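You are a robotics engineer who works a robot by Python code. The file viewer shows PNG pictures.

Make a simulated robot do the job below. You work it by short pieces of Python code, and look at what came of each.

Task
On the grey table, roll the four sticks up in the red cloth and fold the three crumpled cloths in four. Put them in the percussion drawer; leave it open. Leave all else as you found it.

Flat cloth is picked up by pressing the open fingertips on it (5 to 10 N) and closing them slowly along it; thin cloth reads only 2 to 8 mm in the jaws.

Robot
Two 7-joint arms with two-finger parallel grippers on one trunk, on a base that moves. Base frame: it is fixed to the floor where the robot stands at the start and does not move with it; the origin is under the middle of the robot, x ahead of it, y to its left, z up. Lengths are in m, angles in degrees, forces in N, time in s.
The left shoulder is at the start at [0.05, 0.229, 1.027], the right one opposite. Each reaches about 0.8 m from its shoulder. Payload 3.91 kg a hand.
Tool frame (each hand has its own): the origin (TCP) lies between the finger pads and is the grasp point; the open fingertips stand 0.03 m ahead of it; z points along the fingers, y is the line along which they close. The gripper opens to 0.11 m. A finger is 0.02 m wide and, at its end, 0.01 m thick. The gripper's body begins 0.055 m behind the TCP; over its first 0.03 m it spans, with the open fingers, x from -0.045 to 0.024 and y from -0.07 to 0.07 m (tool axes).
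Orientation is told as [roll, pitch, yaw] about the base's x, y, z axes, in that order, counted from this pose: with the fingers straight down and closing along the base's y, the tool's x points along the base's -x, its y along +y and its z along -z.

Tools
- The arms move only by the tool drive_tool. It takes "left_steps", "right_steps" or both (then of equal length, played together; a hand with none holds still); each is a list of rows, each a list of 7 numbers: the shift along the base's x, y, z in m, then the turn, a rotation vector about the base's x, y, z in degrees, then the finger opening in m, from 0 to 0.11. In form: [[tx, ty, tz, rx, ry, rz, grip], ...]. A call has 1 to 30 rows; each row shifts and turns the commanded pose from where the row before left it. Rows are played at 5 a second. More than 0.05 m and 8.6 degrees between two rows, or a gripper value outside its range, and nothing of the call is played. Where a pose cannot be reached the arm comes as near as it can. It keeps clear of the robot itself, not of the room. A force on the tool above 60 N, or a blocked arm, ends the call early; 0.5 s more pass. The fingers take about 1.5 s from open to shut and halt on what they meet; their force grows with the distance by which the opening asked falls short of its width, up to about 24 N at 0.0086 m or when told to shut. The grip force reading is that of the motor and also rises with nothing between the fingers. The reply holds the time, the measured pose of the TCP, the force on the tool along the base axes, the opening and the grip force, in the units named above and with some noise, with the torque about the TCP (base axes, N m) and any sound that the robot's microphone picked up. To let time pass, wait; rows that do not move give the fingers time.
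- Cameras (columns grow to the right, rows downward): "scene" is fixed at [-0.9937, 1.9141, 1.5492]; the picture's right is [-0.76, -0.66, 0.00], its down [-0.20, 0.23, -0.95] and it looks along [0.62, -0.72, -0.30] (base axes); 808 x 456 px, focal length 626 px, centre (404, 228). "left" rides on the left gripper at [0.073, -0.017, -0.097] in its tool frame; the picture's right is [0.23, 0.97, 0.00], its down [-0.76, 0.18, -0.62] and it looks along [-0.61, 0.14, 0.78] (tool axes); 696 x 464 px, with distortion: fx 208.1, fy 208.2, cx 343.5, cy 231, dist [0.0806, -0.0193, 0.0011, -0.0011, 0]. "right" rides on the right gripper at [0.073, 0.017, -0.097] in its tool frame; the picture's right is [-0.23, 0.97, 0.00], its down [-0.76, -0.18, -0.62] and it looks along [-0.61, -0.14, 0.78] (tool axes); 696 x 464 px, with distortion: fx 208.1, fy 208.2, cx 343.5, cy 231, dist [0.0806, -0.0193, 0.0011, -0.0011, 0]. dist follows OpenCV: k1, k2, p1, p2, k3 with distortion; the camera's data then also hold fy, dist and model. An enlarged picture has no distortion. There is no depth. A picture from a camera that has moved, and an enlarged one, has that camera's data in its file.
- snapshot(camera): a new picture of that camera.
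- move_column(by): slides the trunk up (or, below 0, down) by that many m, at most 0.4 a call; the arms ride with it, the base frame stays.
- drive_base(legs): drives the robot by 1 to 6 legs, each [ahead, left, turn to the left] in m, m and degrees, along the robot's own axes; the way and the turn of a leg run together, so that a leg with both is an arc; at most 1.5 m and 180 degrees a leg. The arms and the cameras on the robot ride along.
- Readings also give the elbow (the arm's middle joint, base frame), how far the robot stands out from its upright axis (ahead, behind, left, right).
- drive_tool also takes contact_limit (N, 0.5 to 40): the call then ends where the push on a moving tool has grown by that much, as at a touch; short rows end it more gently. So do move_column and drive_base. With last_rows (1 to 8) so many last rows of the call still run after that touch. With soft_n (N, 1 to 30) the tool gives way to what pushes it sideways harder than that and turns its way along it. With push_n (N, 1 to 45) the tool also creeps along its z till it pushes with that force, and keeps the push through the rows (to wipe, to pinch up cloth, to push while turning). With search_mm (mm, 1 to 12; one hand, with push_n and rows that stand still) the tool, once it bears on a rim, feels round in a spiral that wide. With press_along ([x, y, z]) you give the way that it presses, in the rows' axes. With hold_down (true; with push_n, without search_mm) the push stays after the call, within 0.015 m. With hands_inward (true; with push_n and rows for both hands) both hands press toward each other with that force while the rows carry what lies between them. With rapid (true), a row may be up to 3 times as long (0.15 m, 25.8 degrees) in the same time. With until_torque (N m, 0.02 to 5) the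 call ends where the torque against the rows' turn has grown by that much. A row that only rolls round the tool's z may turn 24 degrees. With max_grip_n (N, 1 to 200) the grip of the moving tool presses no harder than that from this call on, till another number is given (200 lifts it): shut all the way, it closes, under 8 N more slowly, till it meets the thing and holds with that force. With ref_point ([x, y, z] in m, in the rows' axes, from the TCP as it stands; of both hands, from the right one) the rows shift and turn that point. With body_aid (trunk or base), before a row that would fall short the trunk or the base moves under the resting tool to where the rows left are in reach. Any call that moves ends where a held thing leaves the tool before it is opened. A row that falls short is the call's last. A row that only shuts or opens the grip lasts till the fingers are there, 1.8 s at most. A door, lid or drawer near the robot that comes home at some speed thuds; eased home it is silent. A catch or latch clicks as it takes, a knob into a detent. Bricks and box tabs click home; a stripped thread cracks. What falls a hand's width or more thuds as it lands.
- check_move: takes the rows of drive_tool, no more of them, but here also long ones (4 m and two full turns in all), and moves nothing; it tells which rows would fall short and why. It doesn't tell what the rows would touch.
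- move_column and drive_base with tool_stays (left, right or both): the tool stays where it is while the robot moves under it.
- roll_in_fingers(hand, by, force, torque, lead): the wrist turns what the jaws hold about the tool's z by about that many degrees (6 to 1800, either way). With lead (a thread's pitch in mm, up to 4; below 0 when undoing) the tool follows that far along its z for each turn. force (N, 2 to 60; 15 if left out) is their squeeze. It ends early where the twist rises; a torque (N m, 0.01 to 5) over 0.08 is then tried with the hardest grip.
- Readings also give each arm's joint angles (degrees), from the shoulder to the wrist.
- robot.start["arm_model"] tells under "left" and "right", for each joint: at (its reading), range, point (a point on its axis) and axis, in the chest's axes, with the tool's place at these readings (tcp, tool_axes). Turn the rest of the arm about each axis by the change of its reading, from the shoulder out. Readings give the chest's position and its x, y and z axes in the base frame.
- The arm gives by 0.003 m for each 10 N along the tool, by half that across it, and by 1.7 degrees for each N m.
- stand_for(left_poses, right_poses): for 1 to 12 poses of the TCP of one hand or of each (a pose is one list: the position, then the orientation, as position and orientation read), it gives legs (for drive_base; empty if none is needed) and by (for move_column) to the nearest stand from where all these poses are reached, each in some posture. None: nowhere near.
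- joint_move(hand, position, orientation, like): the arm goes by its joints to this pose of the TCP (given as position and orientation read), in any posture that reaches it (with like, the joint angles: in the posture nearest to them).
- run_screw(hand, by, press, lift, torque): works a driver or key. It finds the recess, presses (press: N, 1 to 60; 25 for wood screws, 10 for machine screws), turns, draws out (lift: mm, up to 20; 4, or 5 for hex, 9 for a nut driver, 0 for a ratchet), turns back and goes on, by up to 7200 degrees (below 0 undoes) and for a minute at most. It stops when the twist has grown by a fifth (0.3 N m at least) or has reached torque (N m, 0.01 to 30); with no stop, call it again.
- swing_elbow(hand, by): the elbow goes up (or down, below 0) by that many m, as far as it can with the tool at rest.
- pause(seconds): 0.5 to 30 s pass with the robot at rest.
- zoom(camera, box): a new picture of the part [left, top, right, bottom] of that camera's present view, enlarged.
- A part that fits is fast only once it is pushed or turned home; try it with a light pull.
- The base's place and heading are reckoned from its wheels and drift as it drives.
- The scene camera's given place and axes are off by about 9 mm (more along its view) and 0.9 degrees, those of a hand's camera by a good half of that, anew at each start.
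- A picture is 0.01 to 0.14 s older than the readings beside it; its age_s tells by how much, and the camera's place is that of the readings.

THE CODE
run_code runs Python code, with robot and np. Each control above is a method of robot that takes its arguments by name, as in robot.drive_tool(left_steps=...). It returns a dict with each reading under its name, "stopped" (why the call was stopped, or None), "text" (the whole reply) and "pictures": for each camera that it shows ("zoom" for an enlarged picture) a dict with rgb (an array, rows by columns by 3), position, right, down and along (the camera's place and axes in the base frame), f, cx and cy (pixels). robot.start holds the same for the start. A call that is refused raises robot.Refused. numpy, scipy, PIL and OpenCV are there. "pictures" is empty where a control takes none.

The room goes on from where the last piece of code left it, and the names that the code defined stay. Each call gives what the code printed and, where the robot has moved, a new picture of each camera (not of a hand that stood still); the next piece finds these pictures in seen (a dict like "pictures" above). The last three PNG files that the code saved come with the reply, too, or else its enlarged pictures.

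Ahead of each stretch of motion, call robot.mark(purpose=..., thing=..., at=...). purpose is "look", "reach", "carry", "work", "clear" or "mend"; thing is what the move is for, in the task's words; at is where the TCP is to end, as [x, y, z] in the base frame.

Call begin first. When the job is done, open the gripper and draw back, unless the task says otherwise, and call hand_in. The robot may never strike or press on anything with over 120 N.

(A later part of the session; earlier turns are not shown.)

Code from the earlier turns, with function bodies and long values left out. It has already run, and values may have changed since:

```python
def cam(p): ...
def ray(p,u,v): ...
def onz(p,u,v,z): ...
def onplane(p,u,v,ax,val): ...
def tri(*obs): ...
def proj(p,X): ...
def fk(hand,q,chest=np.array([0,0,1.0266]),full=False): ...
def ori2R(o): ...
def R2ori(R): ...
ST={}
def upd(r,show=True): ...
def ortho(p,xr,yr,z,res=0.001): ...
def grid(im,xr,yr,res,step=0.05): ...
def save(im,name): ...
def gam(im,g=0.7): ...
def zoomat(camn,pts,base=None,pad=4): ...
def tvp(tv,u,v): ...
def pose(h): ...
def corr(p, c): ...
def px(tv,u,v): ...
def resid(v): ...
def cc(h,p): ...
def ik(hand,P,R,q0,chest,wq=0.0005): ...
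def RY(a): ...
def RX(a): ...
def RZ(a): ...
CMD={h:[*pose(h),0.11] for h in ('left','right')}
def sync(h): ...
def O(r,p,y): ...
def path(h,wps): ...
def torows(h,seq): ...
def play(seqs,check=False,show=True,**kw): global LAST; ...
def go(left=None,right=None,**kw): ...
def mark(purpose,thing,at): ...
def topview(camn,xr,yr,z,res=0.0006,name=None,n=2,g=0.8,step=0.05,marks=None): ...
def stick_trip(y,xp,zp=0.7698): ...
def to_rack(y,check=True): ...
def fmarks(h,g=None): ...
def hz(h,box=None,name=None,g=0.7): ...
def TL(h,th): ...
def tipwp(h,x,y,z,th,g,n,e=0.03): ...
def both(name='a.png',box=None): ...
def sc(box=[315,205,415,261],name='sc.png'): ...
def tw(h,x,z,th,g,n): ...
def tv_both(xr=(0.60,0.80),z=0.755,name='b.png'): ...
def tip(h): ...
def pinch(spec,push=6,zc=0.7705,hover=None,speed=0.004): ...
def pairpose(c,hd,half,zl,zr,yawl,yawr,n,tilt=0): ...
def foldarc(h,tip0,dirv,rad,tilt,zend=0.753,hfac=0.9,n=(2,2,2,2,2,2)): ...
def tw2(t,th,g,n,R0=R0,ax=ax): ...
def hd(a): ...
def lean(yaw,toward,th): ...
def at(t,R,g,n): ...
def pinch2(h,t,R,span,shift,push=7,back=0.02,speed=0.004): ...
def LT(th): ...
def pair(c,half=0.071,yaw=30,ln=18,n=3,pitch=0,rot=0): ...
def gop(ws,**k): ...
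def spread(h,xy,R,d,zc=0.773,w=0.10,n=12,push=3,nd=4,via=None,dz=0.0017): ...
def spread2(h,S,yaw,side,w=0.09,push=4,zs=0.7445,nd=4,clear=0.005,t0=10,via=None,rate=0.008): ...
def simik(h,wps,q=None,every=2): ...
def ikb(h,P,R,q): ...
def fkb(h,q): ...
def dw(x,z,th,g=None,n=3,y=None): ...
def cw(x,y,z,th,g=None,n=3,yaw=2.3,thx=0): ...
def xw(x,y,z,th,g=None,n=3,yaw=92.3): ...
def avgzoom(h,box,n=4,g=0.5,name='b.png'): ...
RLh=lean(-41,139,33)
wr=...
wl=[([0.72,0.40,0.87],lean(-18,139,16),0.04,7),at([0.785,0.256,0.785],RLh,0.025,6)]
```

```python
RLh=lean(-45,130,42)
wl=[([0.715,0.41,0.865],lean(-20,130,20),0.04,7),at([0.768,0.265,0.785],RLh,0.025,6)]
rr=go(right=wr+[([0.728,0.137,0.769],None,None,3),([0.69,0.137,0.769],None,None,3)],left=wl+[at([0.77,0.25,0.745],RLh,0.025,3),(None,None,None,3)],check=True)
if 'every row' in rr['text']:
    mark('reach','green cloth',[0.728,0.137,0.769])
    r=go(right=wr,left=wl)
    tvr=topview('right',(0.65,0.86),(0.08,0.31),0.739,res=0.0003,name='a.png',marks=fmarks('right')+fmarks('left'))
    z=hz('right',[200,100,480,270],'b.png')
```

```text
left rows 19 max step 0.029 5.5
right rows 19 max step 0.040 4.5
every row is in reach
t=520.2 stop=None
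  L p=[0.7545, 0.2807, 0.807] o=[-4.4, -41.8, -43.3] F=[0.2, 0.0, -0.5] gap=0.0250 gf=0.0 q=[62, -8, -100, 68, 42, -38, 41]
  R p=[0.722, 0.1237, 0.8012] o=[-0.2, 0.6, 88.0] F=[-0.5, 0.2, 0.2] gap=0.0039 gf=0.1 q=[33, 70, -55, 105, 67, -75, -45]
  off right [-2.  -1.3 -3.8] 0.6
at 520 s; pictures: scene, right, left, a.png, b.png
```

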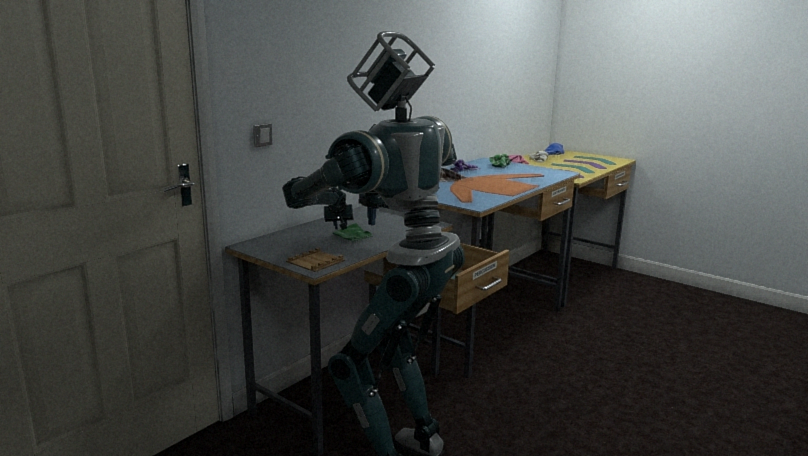

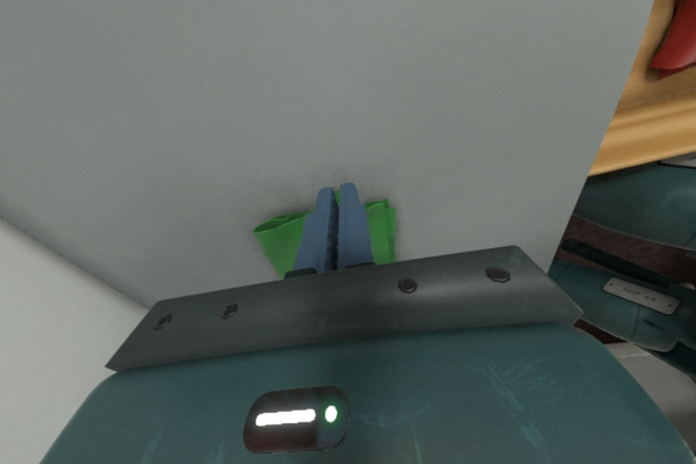

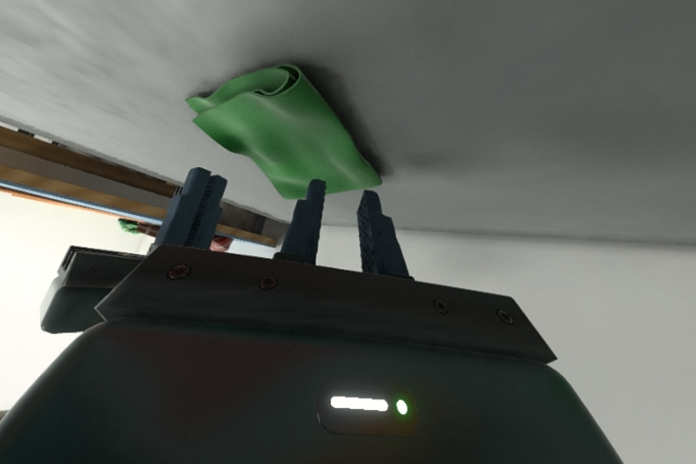

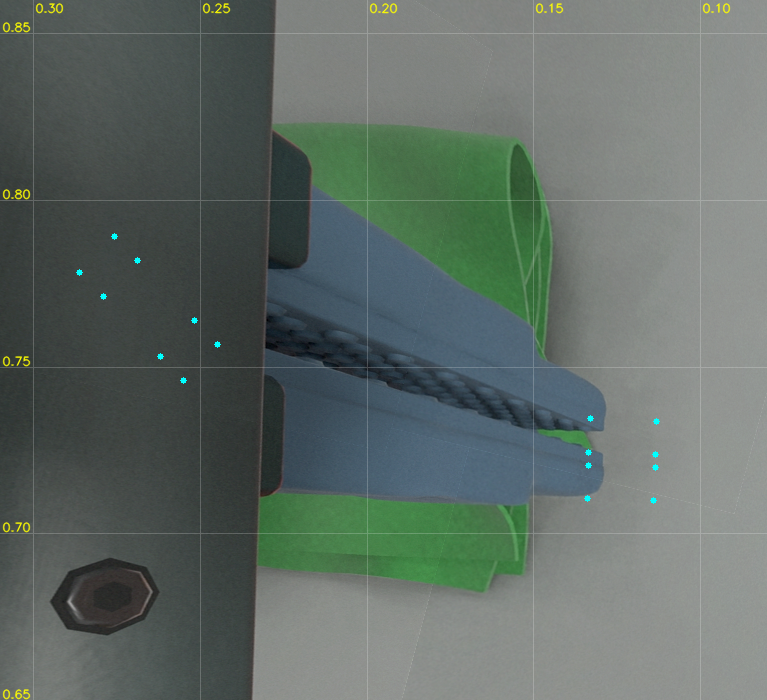

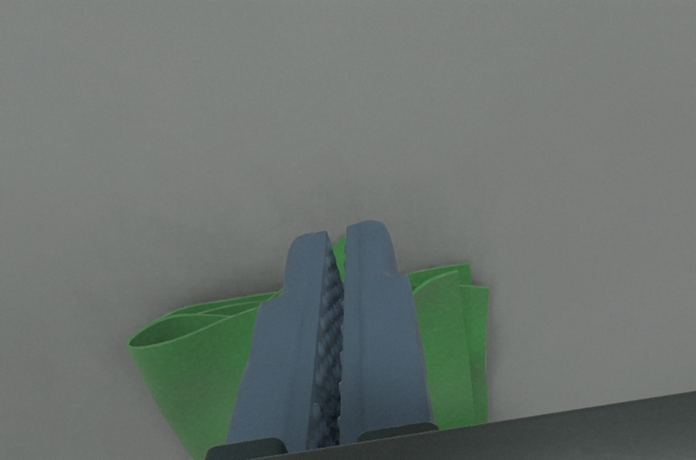

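```python
sync('left');sync('right')
mark('work','green cloth',[0.697,0.137,0.769])
r=go(right=[([0.729,0.1355,0.785],O(0,0,90),None,2),([0.729,0.1355,0.7705],None,None,2)],left=[at([0.77,0.252,0.765],RLh,None,2),at([0.77,0.25,0.7495],RLh,None,2)],show=False)
for k in range(3):
    r=go(right=[(None,None,None,2)],left=[(None,None,None,2)],push_n=3.5,press_along=[0,0,-1],show=False);sync('left');sync('right')
    print(ST['left_position'],ST['left_contact_force'],ST['right_position'],ST['right_contact_force'])
    if min(ST['left_contact_force'][2],ST['right_contact_force'][2])>2: break
r=go(right=[(CMD['right'][0]+[-0.032,0.002,0],None,None,6)],left=[(None,None,None,6)],push_n=3.5,press_along=[0,0,-1]);sync('left');sync('right')
z=hz('right',[200,100,480,270],'b.png')
z=hz('left',[130,60,430,260],'a.png')
```

```text
[0.758, 0.2655, 0.769] [0.4, 0.2, 1.1] [0.7291, 0.1349, 0.7689] [-0.6, -0.2, 2.1]
[0.7579, 0.2655, 0.7687] [0.5, 0.5, 3.8] [0.729, 0.1349, 0.7686] [-0.6, -0.3, 3.5]
t=525.2 stop=None
  L p=[0.7578, 0.2655, 0.7687] o=[-4.4, -42.0, -43.2] F=[0.4, 0.7, 3.6] gap=0.0250 gf=0.1 q=[59, -14, -103, 56, 43, -32, 38]
  R p=[0.6977, 0.1374, 0.7686] o=[-0.2, -0.3, 90.2] F=[0.3, 0.6, 2.9] gap=0.0019 gf=0.1 q=[30, 69, -59, 106, 63, -70, -44]
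at 525 s; pictures: scene, right, left, b.png, a.png
```

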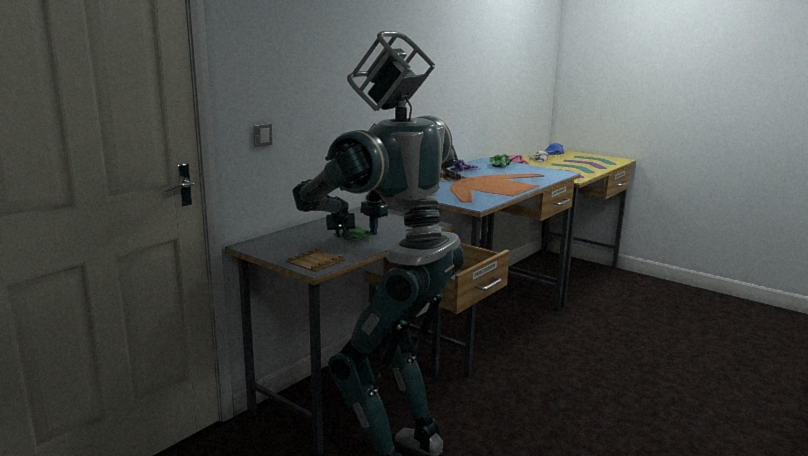

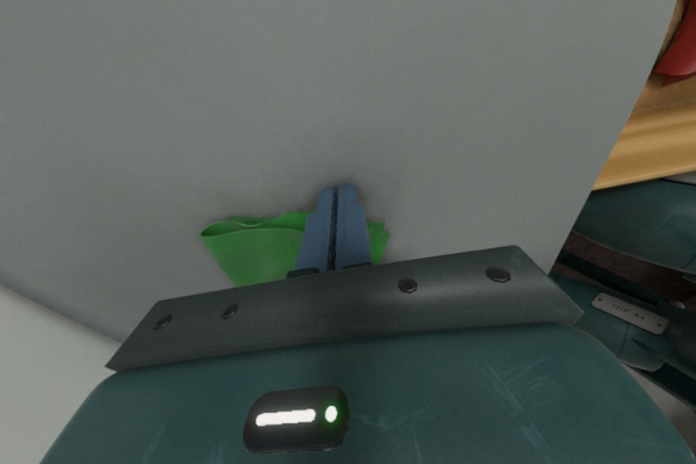

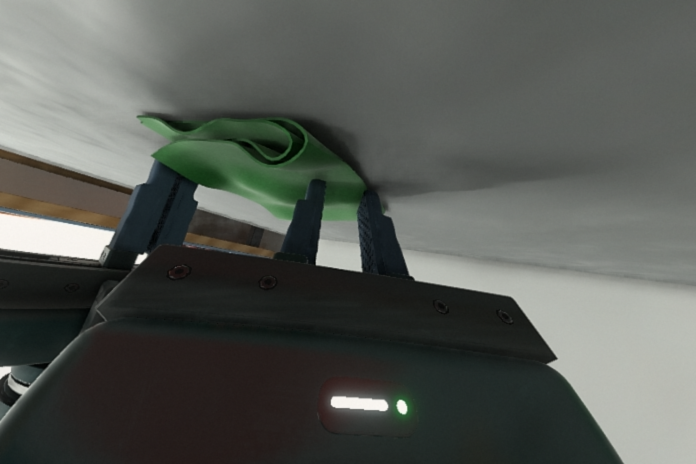

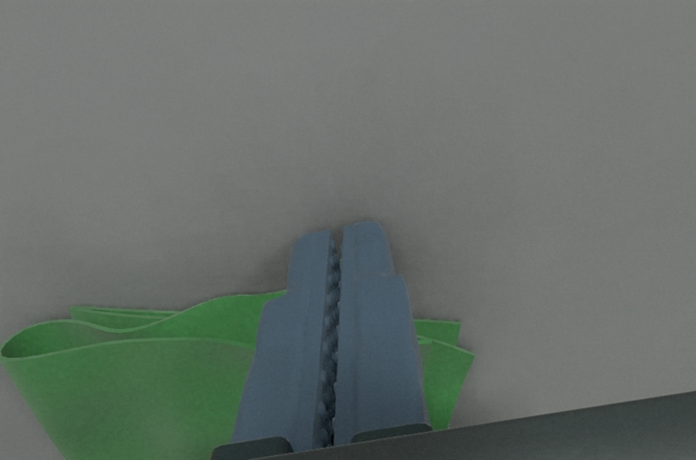

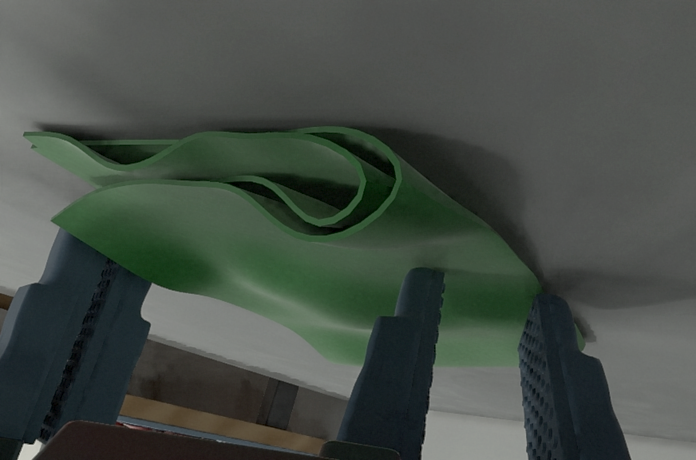

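```python
mark('reach','green cloth',[0.762,0.25,0.77])
RG=O(0,0,174)
wl=[at([0.765,0.26,0.785],RLh,None,2),([0.715,0.42,0.865],lean(-20,130,20),0.05,5),([0.64,0.56,0.90],O(0,0,10),0.08,6)]
wr=[([0.698,0.136,0.80],None,None,2),([0.715,0.16,0.83],O(0,0,125),0.03,5),([0.76,0.247,0.818],RG,0.044,6)]
rr=go(right=wr+[([0.76,0.247,0.77],None,None,2)],left=wl,check=True)
if 'every row' in rr['text']:
    r=go(right=wr,left=wl)
    tvr=topview('right',(0.65,0.86),(0.09,0.32),0.746,res=0.0003,name='a.png',marks=fmarks('right'))
    _=sc([320,210,400,258],'c.png')
```

```text
left rows 15 max step 0.038 6.6
right rows 15 max step 0.030 8.2
every row is in reach
t=528.4 stop=None
  L p=[0.6392, 0.5598, 0.8985] o=[0.0, 0.3, 10.1] F=[0.3, -0.1, -0.5] gap=0.0802 gf=0.1 q=[75, 29, -90, 112, 76, -88, 83]
  R p=[0.7599, 0.2462, 0.8166] o=[0.1, -0.3, 173.9] F=[-0.5, 0.3, 0.1] gap=0.0443 gf=0.0 q=[48, 51, -64, 99, 64, -86, -120]
  off left [-0.8 -0.2 -1.5] 0.3
  off right [-0.1 -0.8 -1.4] 0.3
at 528 s; pictures: scene, right, left, a.png, c.png
```

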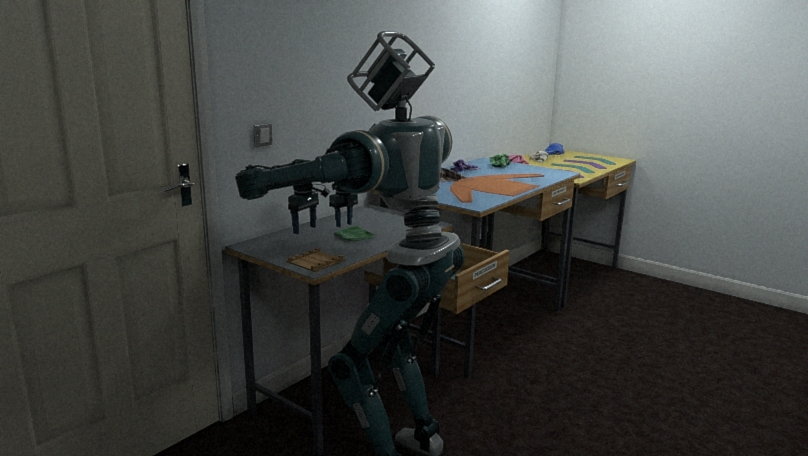

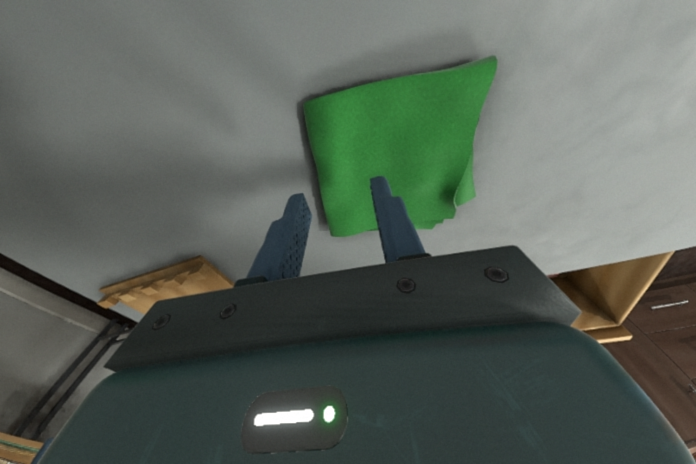

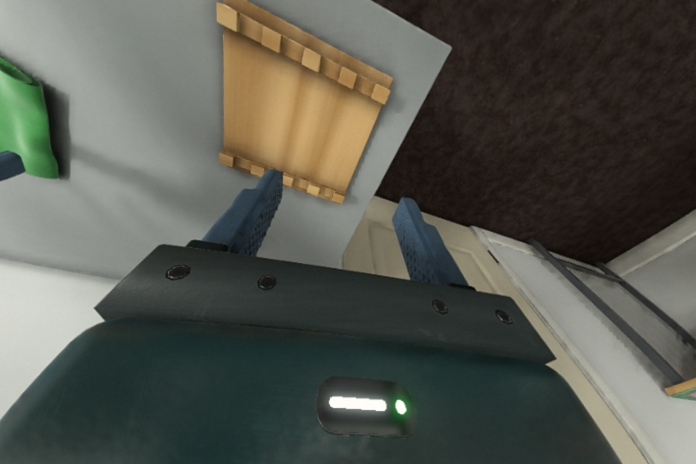

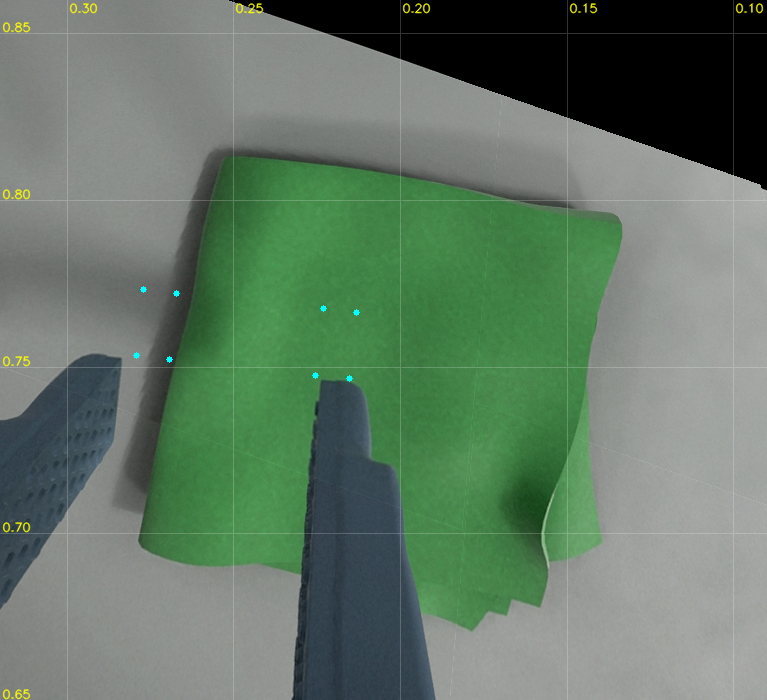

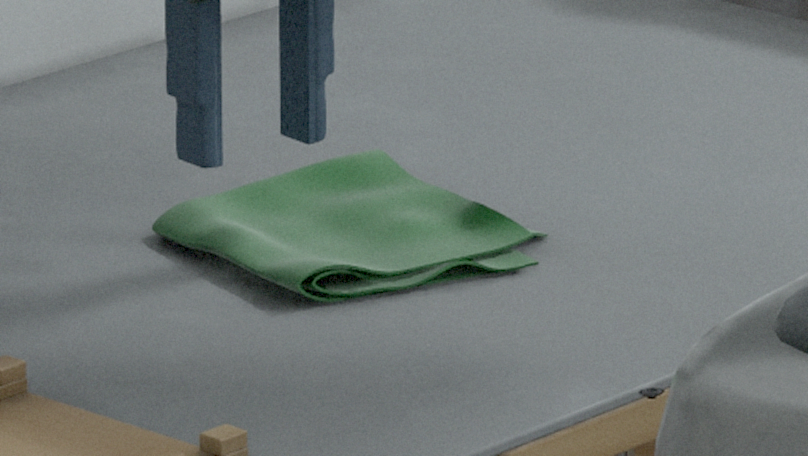

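```python
pR=avgzoom('right',[410,165,500,235],n=2,g=0.7,name='b.png')
ims=[robot.zoom(camera='scene',box=[350,224,386,246])['pictures']['zoom'] for _ in range(6)]
save(gam(np.mean([i['rgb'].astype(float) for i in ims],0).astype(np.uint8),0.55),'c.png');pS=cc('scene',ims[0])
```

```text
at 528 s; pictures: b.png, c.png
```

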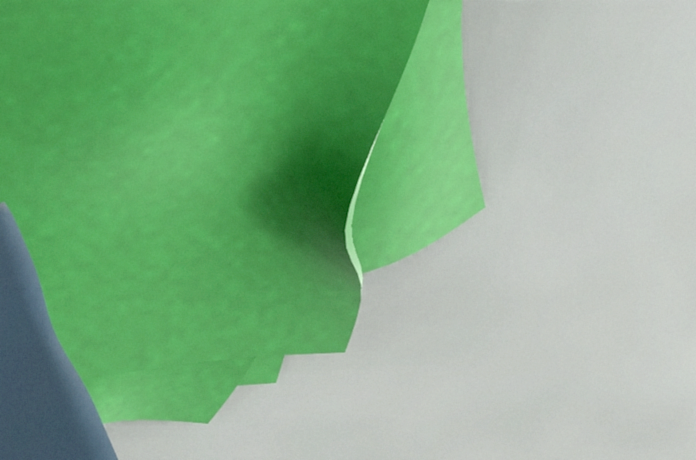

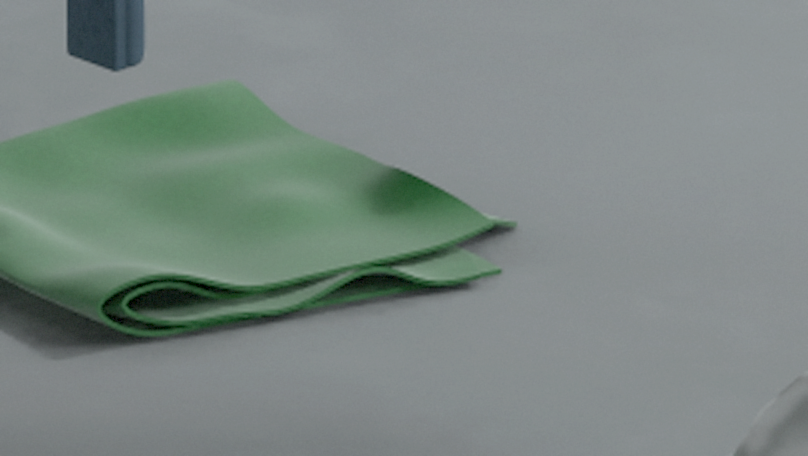

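```python
P,R=pose('right');ft=P+R@np.array([-0.01,ST['right_finger_gap']/2,0.03]);print(ft,proj(pS,ft))
# shift scene camera so that the fingertip corner matches
o,d=ray(pS,116,71);off=ft-(o+d*np.dot(ft-o,d));pS2=dict(pS);pS2['position']=np.array(pS['position'])+off;print('off',off)
C={}
for nm,a,b in [('second',(484,208),(517,224)),('top',(346,351),(499,224)),('third',(208,423),(500,271))]:
    X,e_=tri((pR,*a),(pS2,*b));C[nm]=X;print(nm,np.round(X,4),e_)
C['bottom']=onz(pR,276,382,0.738);print(C['bottom'])
ks=list(C)
for i in range(4):
    for j in range(i): print(ks[i],ks[j],round(np.linalg.norm((C[ks[i]]-C[ks[j]])[:2]),4))
```

```text
[0.7474 0.2252 0.7867] [[111.7362  55.9771]]
off [ 0.0015 -0.0001  0.0036]
second [0.6914 0.1361 0.738 ] [0.0007, 0.0007]
top [0.6779 0.1578 0.7459] [0.0001, 0.0001]
third [0.6629 0.1752 0.7397] [0.0018, 0.0018]
[0.6681 0.1654 0.738 ]
top second 0.0256
third second 0.0484
third top 0.0229
bottom second 0.0375
bottom top 0.0124
bottom third 0.0111
at 528 s; pictures: none, as the robot has not moved
```

```python
e=hd(77);Rp=lean(167,77,0.3)
c=np.array([0.7555,0.267,0])+(0.005-0.022)*e
sync('right')
go(right=[([c[0],c[1],0.79],Rp,0.044,3),([c[0],c[1],0.7715],None,None,3)],show=False)
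for k in range(3):
    go(right=[(None,None,None,2)],push_n=8,show=False);sync('right');print(ST['right_position'],ST['right_contact_force'])
    if ST['right_contact_force'][2]>6: break
z=hz('right',[200,30,560,270],'a.png')
```

```text
[0.7521, 0.2505, 0.7699] [-2.1, -0.4, 10.7]
at 531 s; pictures: scene, right, a.png
```

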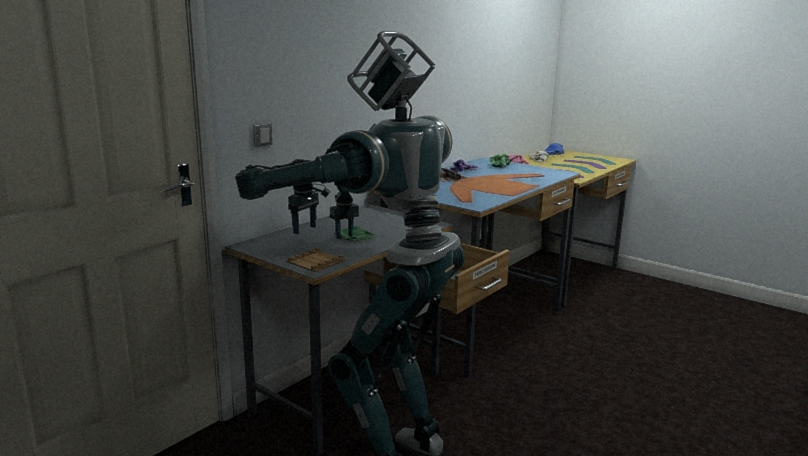

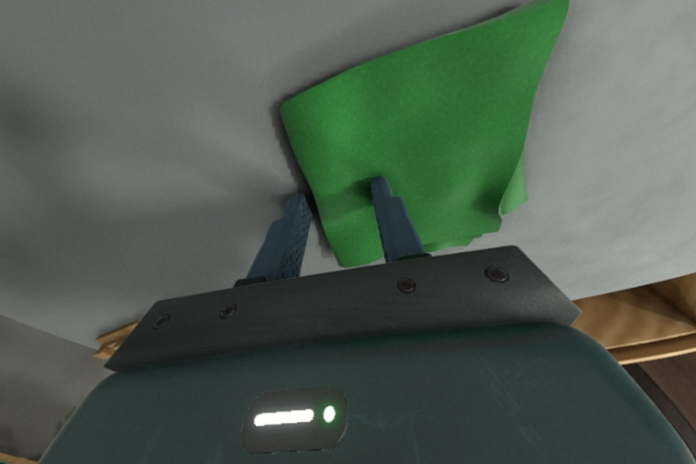

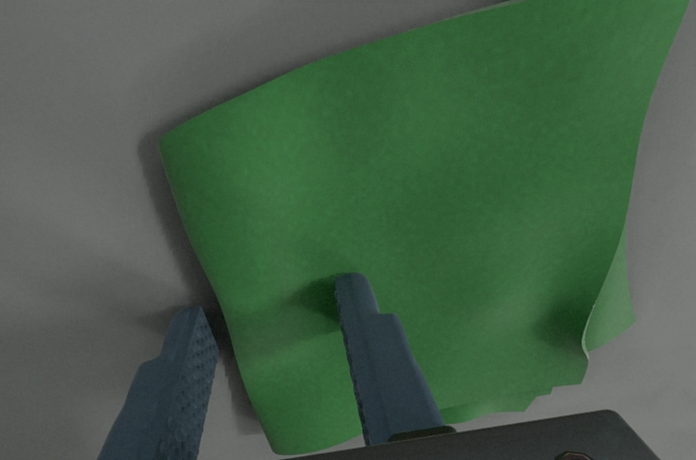

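```python
r=go(right=[(CMD['right'][0]-0.018*e,None,0.0,9),(None,None,0.0,1)],push_n=9)
sync('right')
z=hz('right',[200,30,560,270],'b.png')
_=sc([320,210,400,258],'c.png')
```

```text
t=533.3 stop=None
  L p=[0.639, 0.5598, 0.8986] o=[-0.1, 0.2, 10.1] F=[0.1, -0.1, -0.5] gap=0.0802 gf=0.1 q=[75, 29, -90, 112, 76, -88, 83]
  R p=[0.7481, 0.2334, 0.7715] o=[0.2, 0.5, 166.8] F=[-0.5, -0.2, 7.4] gap=0.0039 gf=9.0 q=[42, 51, -65, 97, 59, -80, -114]
  off right [0.  0.4 1.6] 0.5
at 533 s; pictures: scene, right, b.png, c.png
```

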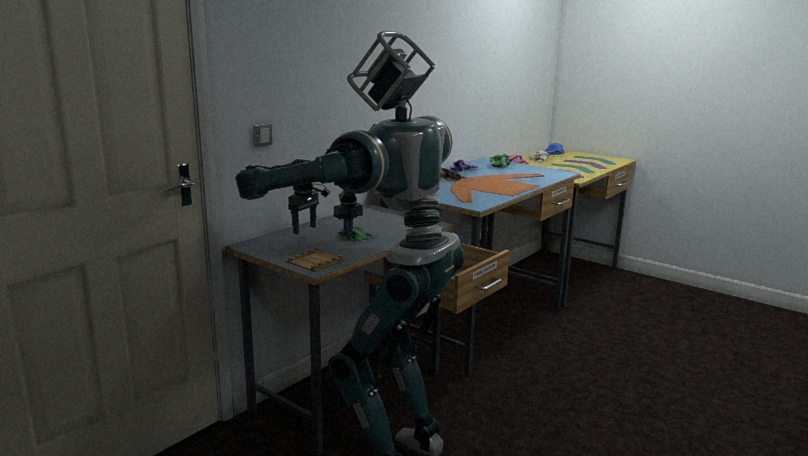

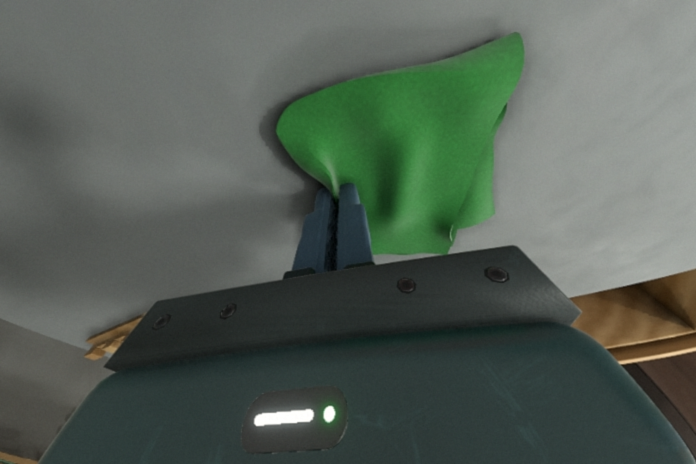

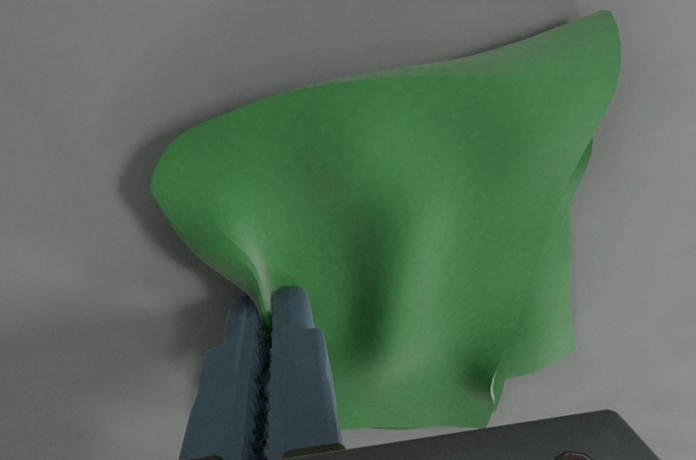

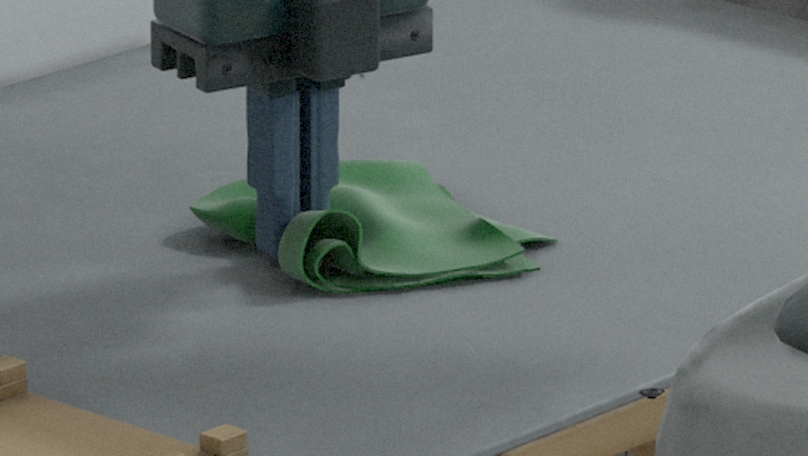

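```python
mark('mend','green cloth',[0.72,0.20,0.815])
sync('right');P=CMD['right'][0].copy()
r=go(right=[(P+0.02*e+[0,0,0.0005],None,0.046,5),(P+0.018*e+[0,0,0.03],None,0.048,2),([0.715,0.19,0.82],O(0,0,185),0.044,4)])
tvr=topview('right',(0.62,0.85),(0.07,0.31),0.742,res=0.0003,name='a.png',marks=fmarks('right'))
ims=[robot.zoom(camera='scene',box=[334,220,386,250])['pictures']['zoom'] for _ in range(4)]
save(gam(np.mean([i['rgb'].astype(float) for i in ims],0).astype(np.uint8),0.55),'c.png');pS=cc('scene',ims[0])
```

```text
t=536.2 stop=None
  L p=[0.6395, 0.5598, 0.8985] o=[-0.1, 0.3, 10.1] F=[0.4, 0.3, -0.6] gap=0.0802 gf=0.0 q=[75, 29, -90, 112, 76, -88, 83]
  R p=[0.7142, 0.1891, 0.8169] o=[-0.2, -0.1, -174.8] F=[-0.3, 0.4, 0.0] gap=0.0447 gf=0.2 q=[42, 64, -64, 110, 66, -80, -132]
  off right [-0.8 -0.9 -3.1] 0.3
at 536 s; pictures: scene, right, a.png, c.png
```

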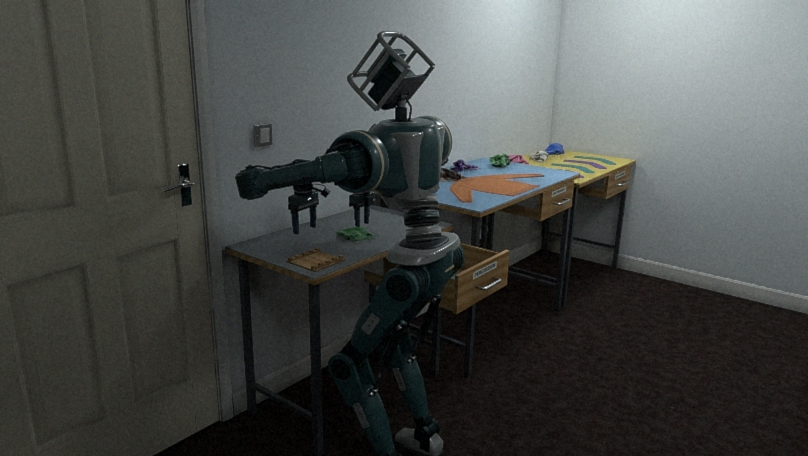

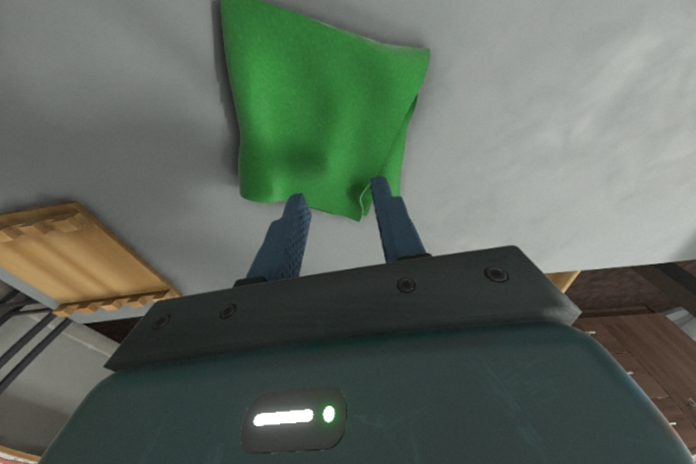

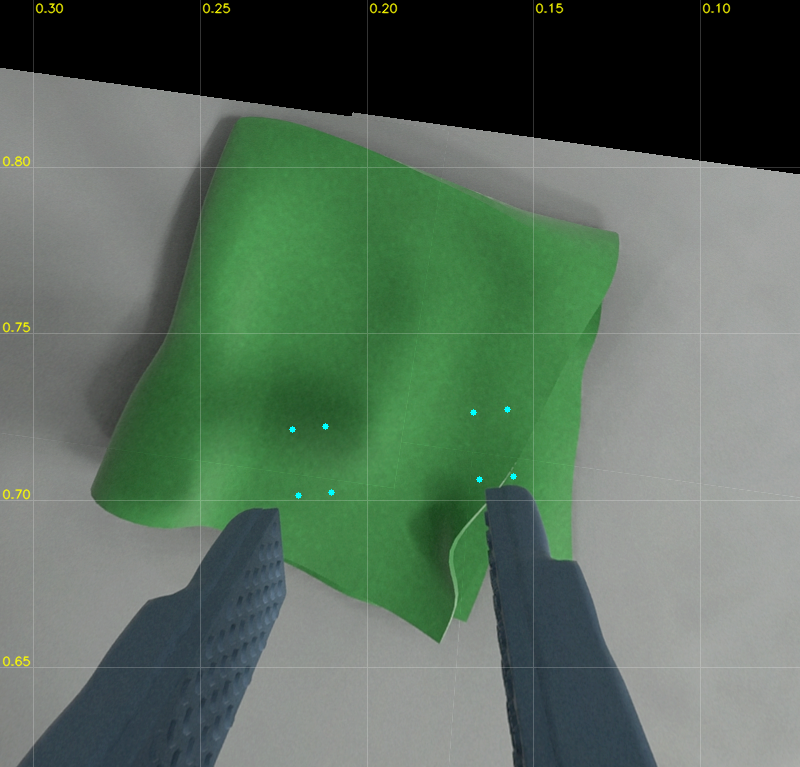

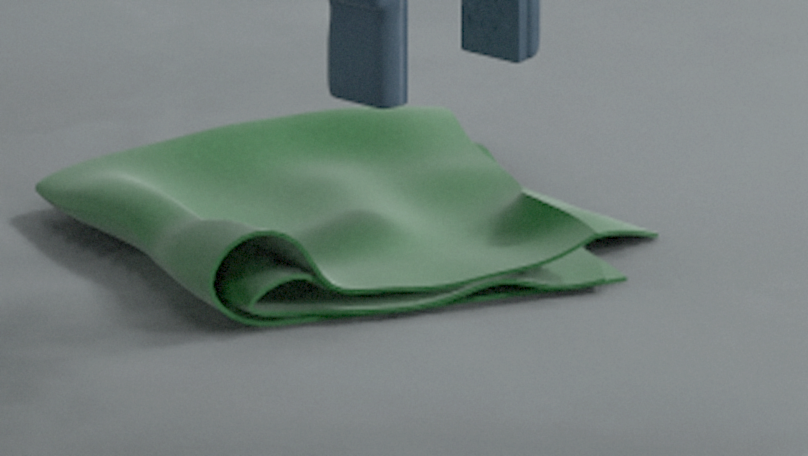

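```python
pS2=dict(pS);pS2['position']=np.array(pS['position'])+off
for nm,uv,zz_ in [('second',(657,235),0.7385),('third',(626,279),0.74),('bottom',(596,289),0.738),('top',(596,234),0.752)]: print(nm,np.round(onz(pS2,*uv,zz_),4))
sync('right')
r=go(right=[([0.677,0.165,0.80],O(0,0,188),0.04,4)])
tvr=topview('right',(0.62,0.80),(0.09,0.27),0.74,res=0.00025,name='a.png',marks=fmarks('right'))
```

```text
second [0.6787 0.1409 0.7385]
third [0.6562 0.1768 0.74  ]
bottom [0.6603 0.184  0.738 ]
top [0.6631 0.181  0.752 ]
t=537.4 stop=None
  L p=[0.6393, 0.5597, 0.8986] o=[-0.1, 0.2, 10.1] F=[0.2, -0.1, -0.5] gap=0.0802 gf=0.0 q=[75, 29, -90, 112, 76, -88, 83]
  R p=[0.6768, 0.1651, 0.7998] o=[0.2, 0.0, -171.8] F=[-0.2, 0.1, -0.1] gap=0.0417 gf=0.2 q=[37, 71, -66, 115, 63, -73, -133]
at 537 s; pictures: scene, right, a.png
```

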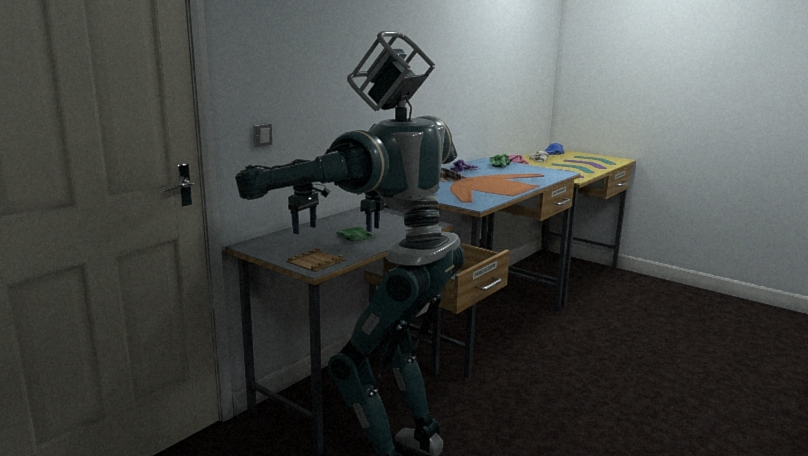

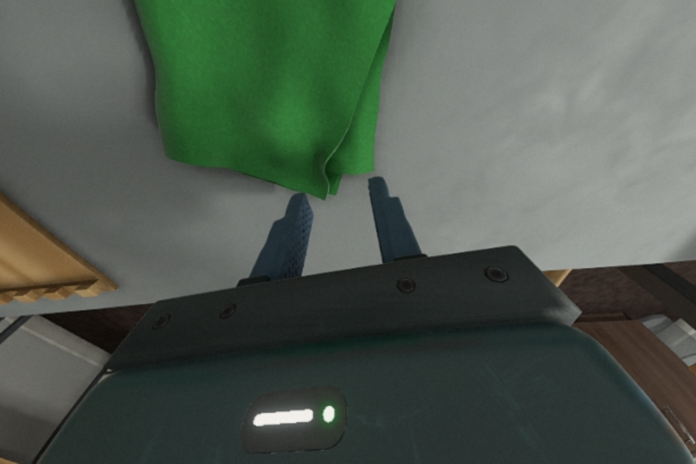

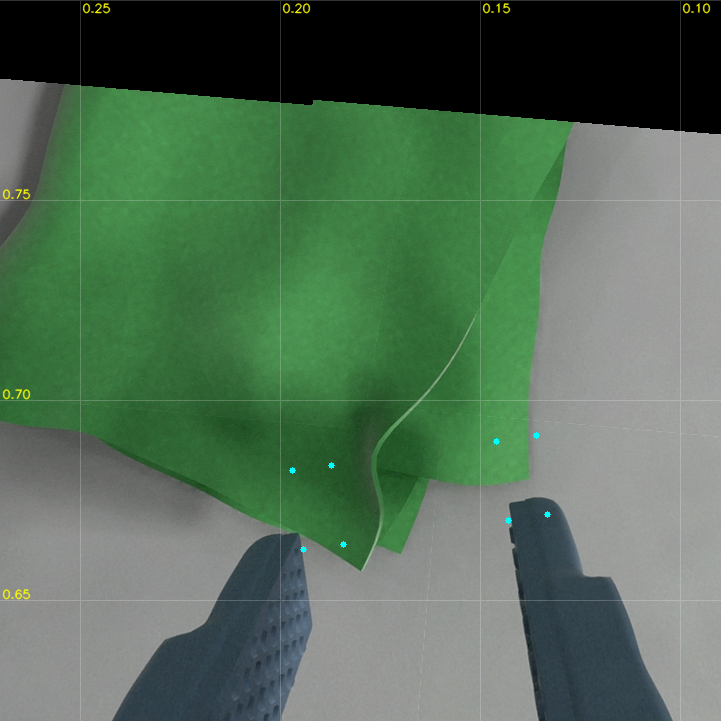

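```python
e2=hd(116);c=np.array([0.6775,0.1645,0])
mark('work','green cloth',[0.671,0.177,0.77])
Ra=lean(206,-64,2.0);Rb_=lean(206,-64,3.5)
sync('right')
go(right=[at([c[0],c[1],0.758],Ra,0.038,3),at([c[0],c[1],0.7412],Ra,0.038,2)],show=False)
for k in range(3):
    go(right=[(None,None,None,2)],push_n=6,show=False);sync('right');print(ST['right_position'],ST['right_contact_force'],ST['right_moment'])
    if ST['right_contact_force'][2]>4: break
t=tip('right')
r=go(right=[at(t+0.0145*e2,Rb_,0.009,8),(None,None,None,4)],push_n=6);sync('right')
z=hz('right',[200,0,500,250],'b.png')
ims=[robot.zoom(camera='scene',box=[334,220,386,250])['pictures']['zoom'] for _ in range(4)]
save(gam(np.mean([i['rgb'].astype(float) for i in ims],0).astype(np.uint8),0.55),'c.png');pS=cc('scene',ims[0])
```

```text
[0.6789, 0.1639, 0.7701] [-1.3, -0.9, 6.3] [0.04, -0.04, 0.01]
t=542.4 stop=None
  L p=[0.6391, 0.5598, 0.8987] o=[-0.1, 0.2, 10.1] F=[0.4, 0.1, -0.5] gap=0.0802 gf=0.1 q=[75, 29, -90, 112, 76, -88, 83]
  R p=[0.6728, 0.1759, 0.7702] o=[-3.0, 0.2, -154.2] F=[-1.1, -0.7, 7.5] gap=0.0096 gf=2.0 q=[35, 68, -68, 111, 64, -68, -152]
at 542 s; pictures: scene, right, b.png, c.png
```

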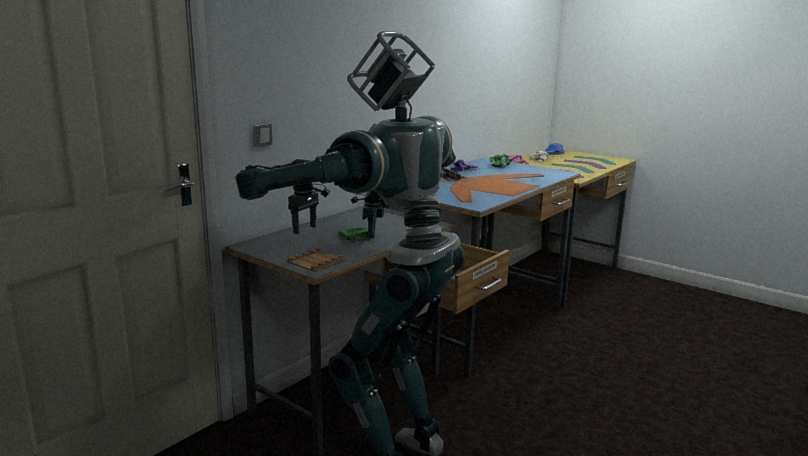

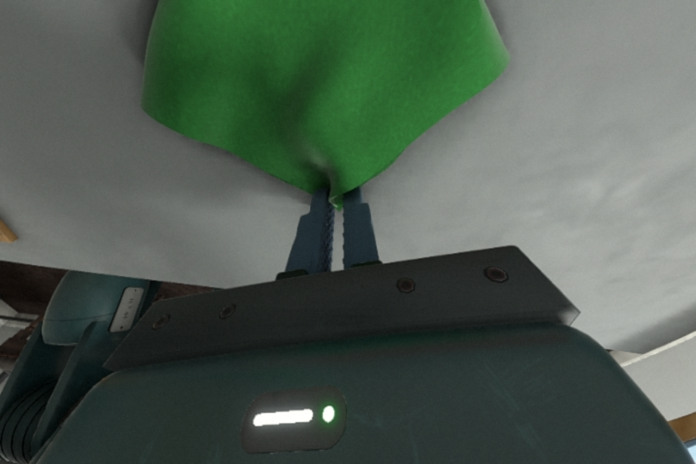

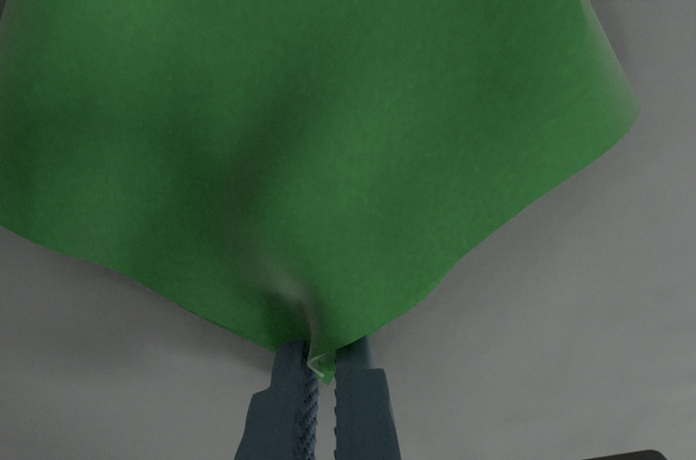

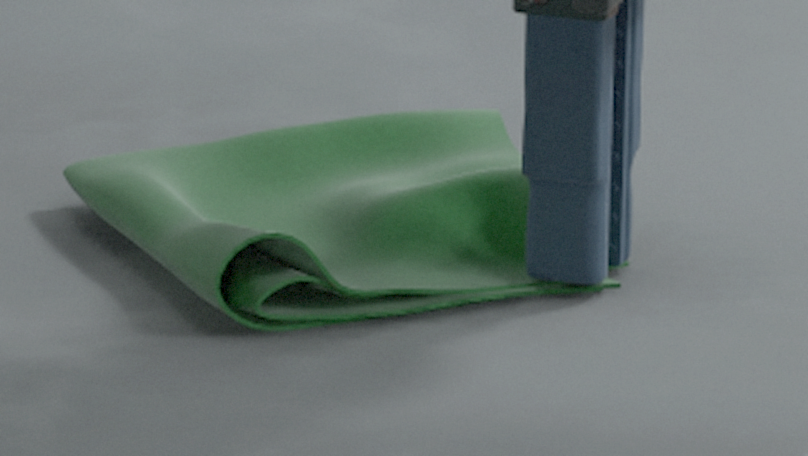

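```python
mark('reach','green cloth',[0.70,0.20,0.815])
P=CMD['right'][0].copy()
r=go(right=[(P+[0,0,0.012],None,0.014,2),(P+[0,0,0.035],None,0.02,2),([0.69,0.19,0.825],O(0,0,185),0.05,4)])
tvr=topview('right',(0.62,0.85),(0.07,0.31),0.742,res=0.0003,name='a.png',marks=fmarks('right'))
ims=[robot.zoom(camera='scene',box=[334,220,386,250])['pictures']['zoom'] for _ in range(4)]
save(gam(np.mean([i['rgb'].astype(float) for i in ims],0).astype(np.uint8),0.55),'c.png');pS=cc('scene',ims[0])
```

```text
t=544.5 stop=None
  L p=[0.6394, 0.5597, 0.8986] o=[-0.1, 0.2, 10.1] F=[0.3, 0.0, -0.2] gap=0.0802 gf=0.0 q=[75, 29, -90, 112, 76, -88, 83]
  R p=[0.69, 0.1904, 0.8228] o=[-0.2, -0.5, -174.9] F=[-0.4, 0.2, -0.1] gap=0.0497 gf=0.1 q=[40, 67, -63, 115, 65, -80, -129]
  off right [ 0.   0.4 -2.2] 0.5
at 544 s; pictures: scene, right, a.png, c.png
```

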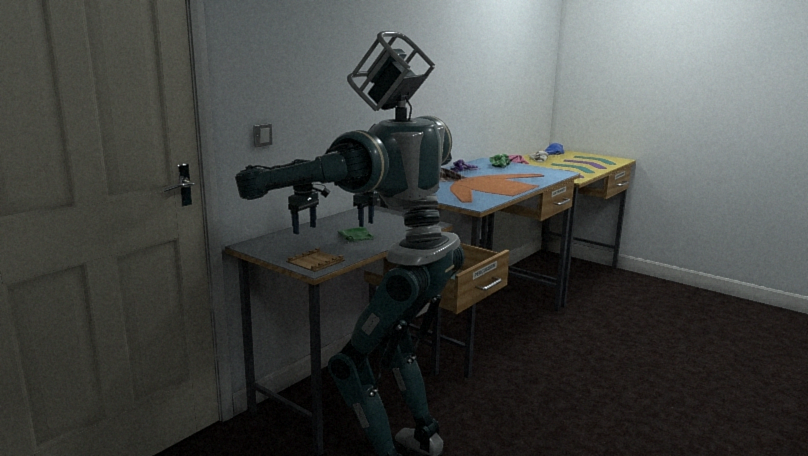

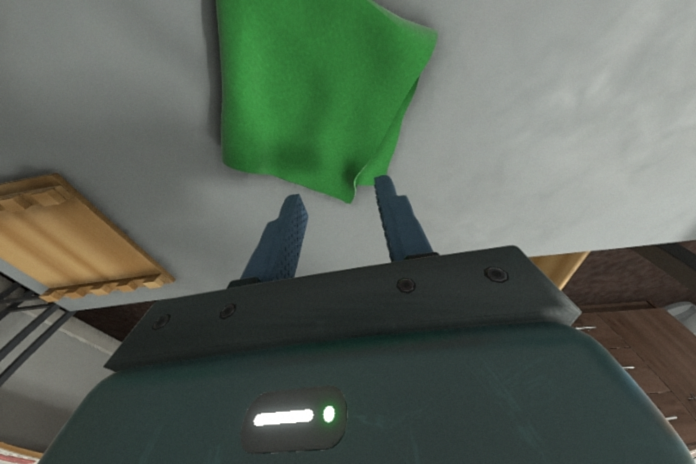

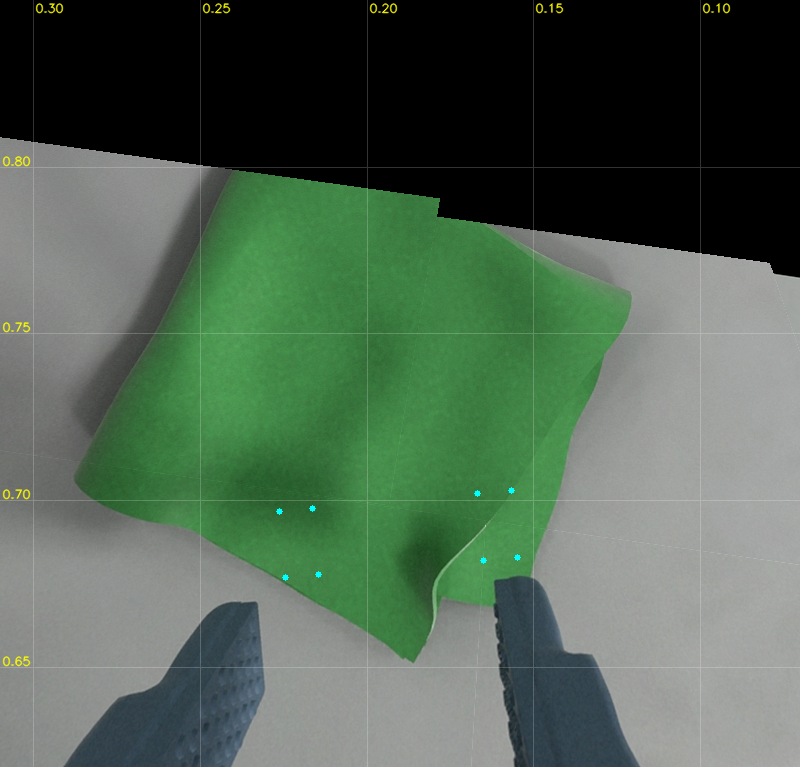

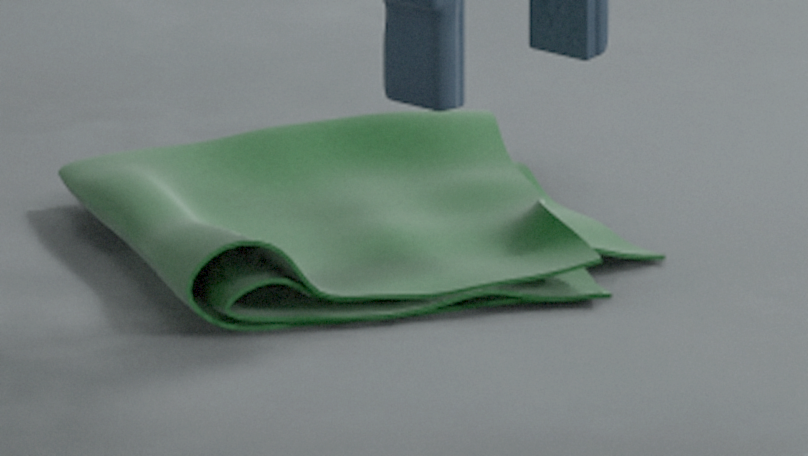

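```python
e=hd(64);Rp=lean(154,64,1.0)
c=np.array([0.7545,0.2575,0])+(0.006-0.0175)*e
mark('reach','green cloth',[c[0],c[1],0.771])
sync('right')
r=go(right=[([c[0],c[1],0.808],Rp,0.035,5)])
tvr=topview('right',(0.66,0.84),(0.16,0.32),0.749,res=0.00025,name='a.png',marks=fmarks('right'))
```

```text
t=545.8 stop=None
  L p=[0.6394, 0.5597, 0.8986] o=[-0.1, 0.2, 10.1] F=[0.5, 0.2, -0.3] gap=0.0802 gf=0.1 q=[75, 29, -90, 112, 76, -88, 83]
  R p=[0.7492, 0.2475, 0.8075] o=[0.9, 0.2, 153.9] F=[-0.2, 0.0, 0.0] gap=0.0347 gf=0.0 q=[44, 50, -62, 101, 60, -87, -99]
at 546 s; pictures: scene, right, a.png
```

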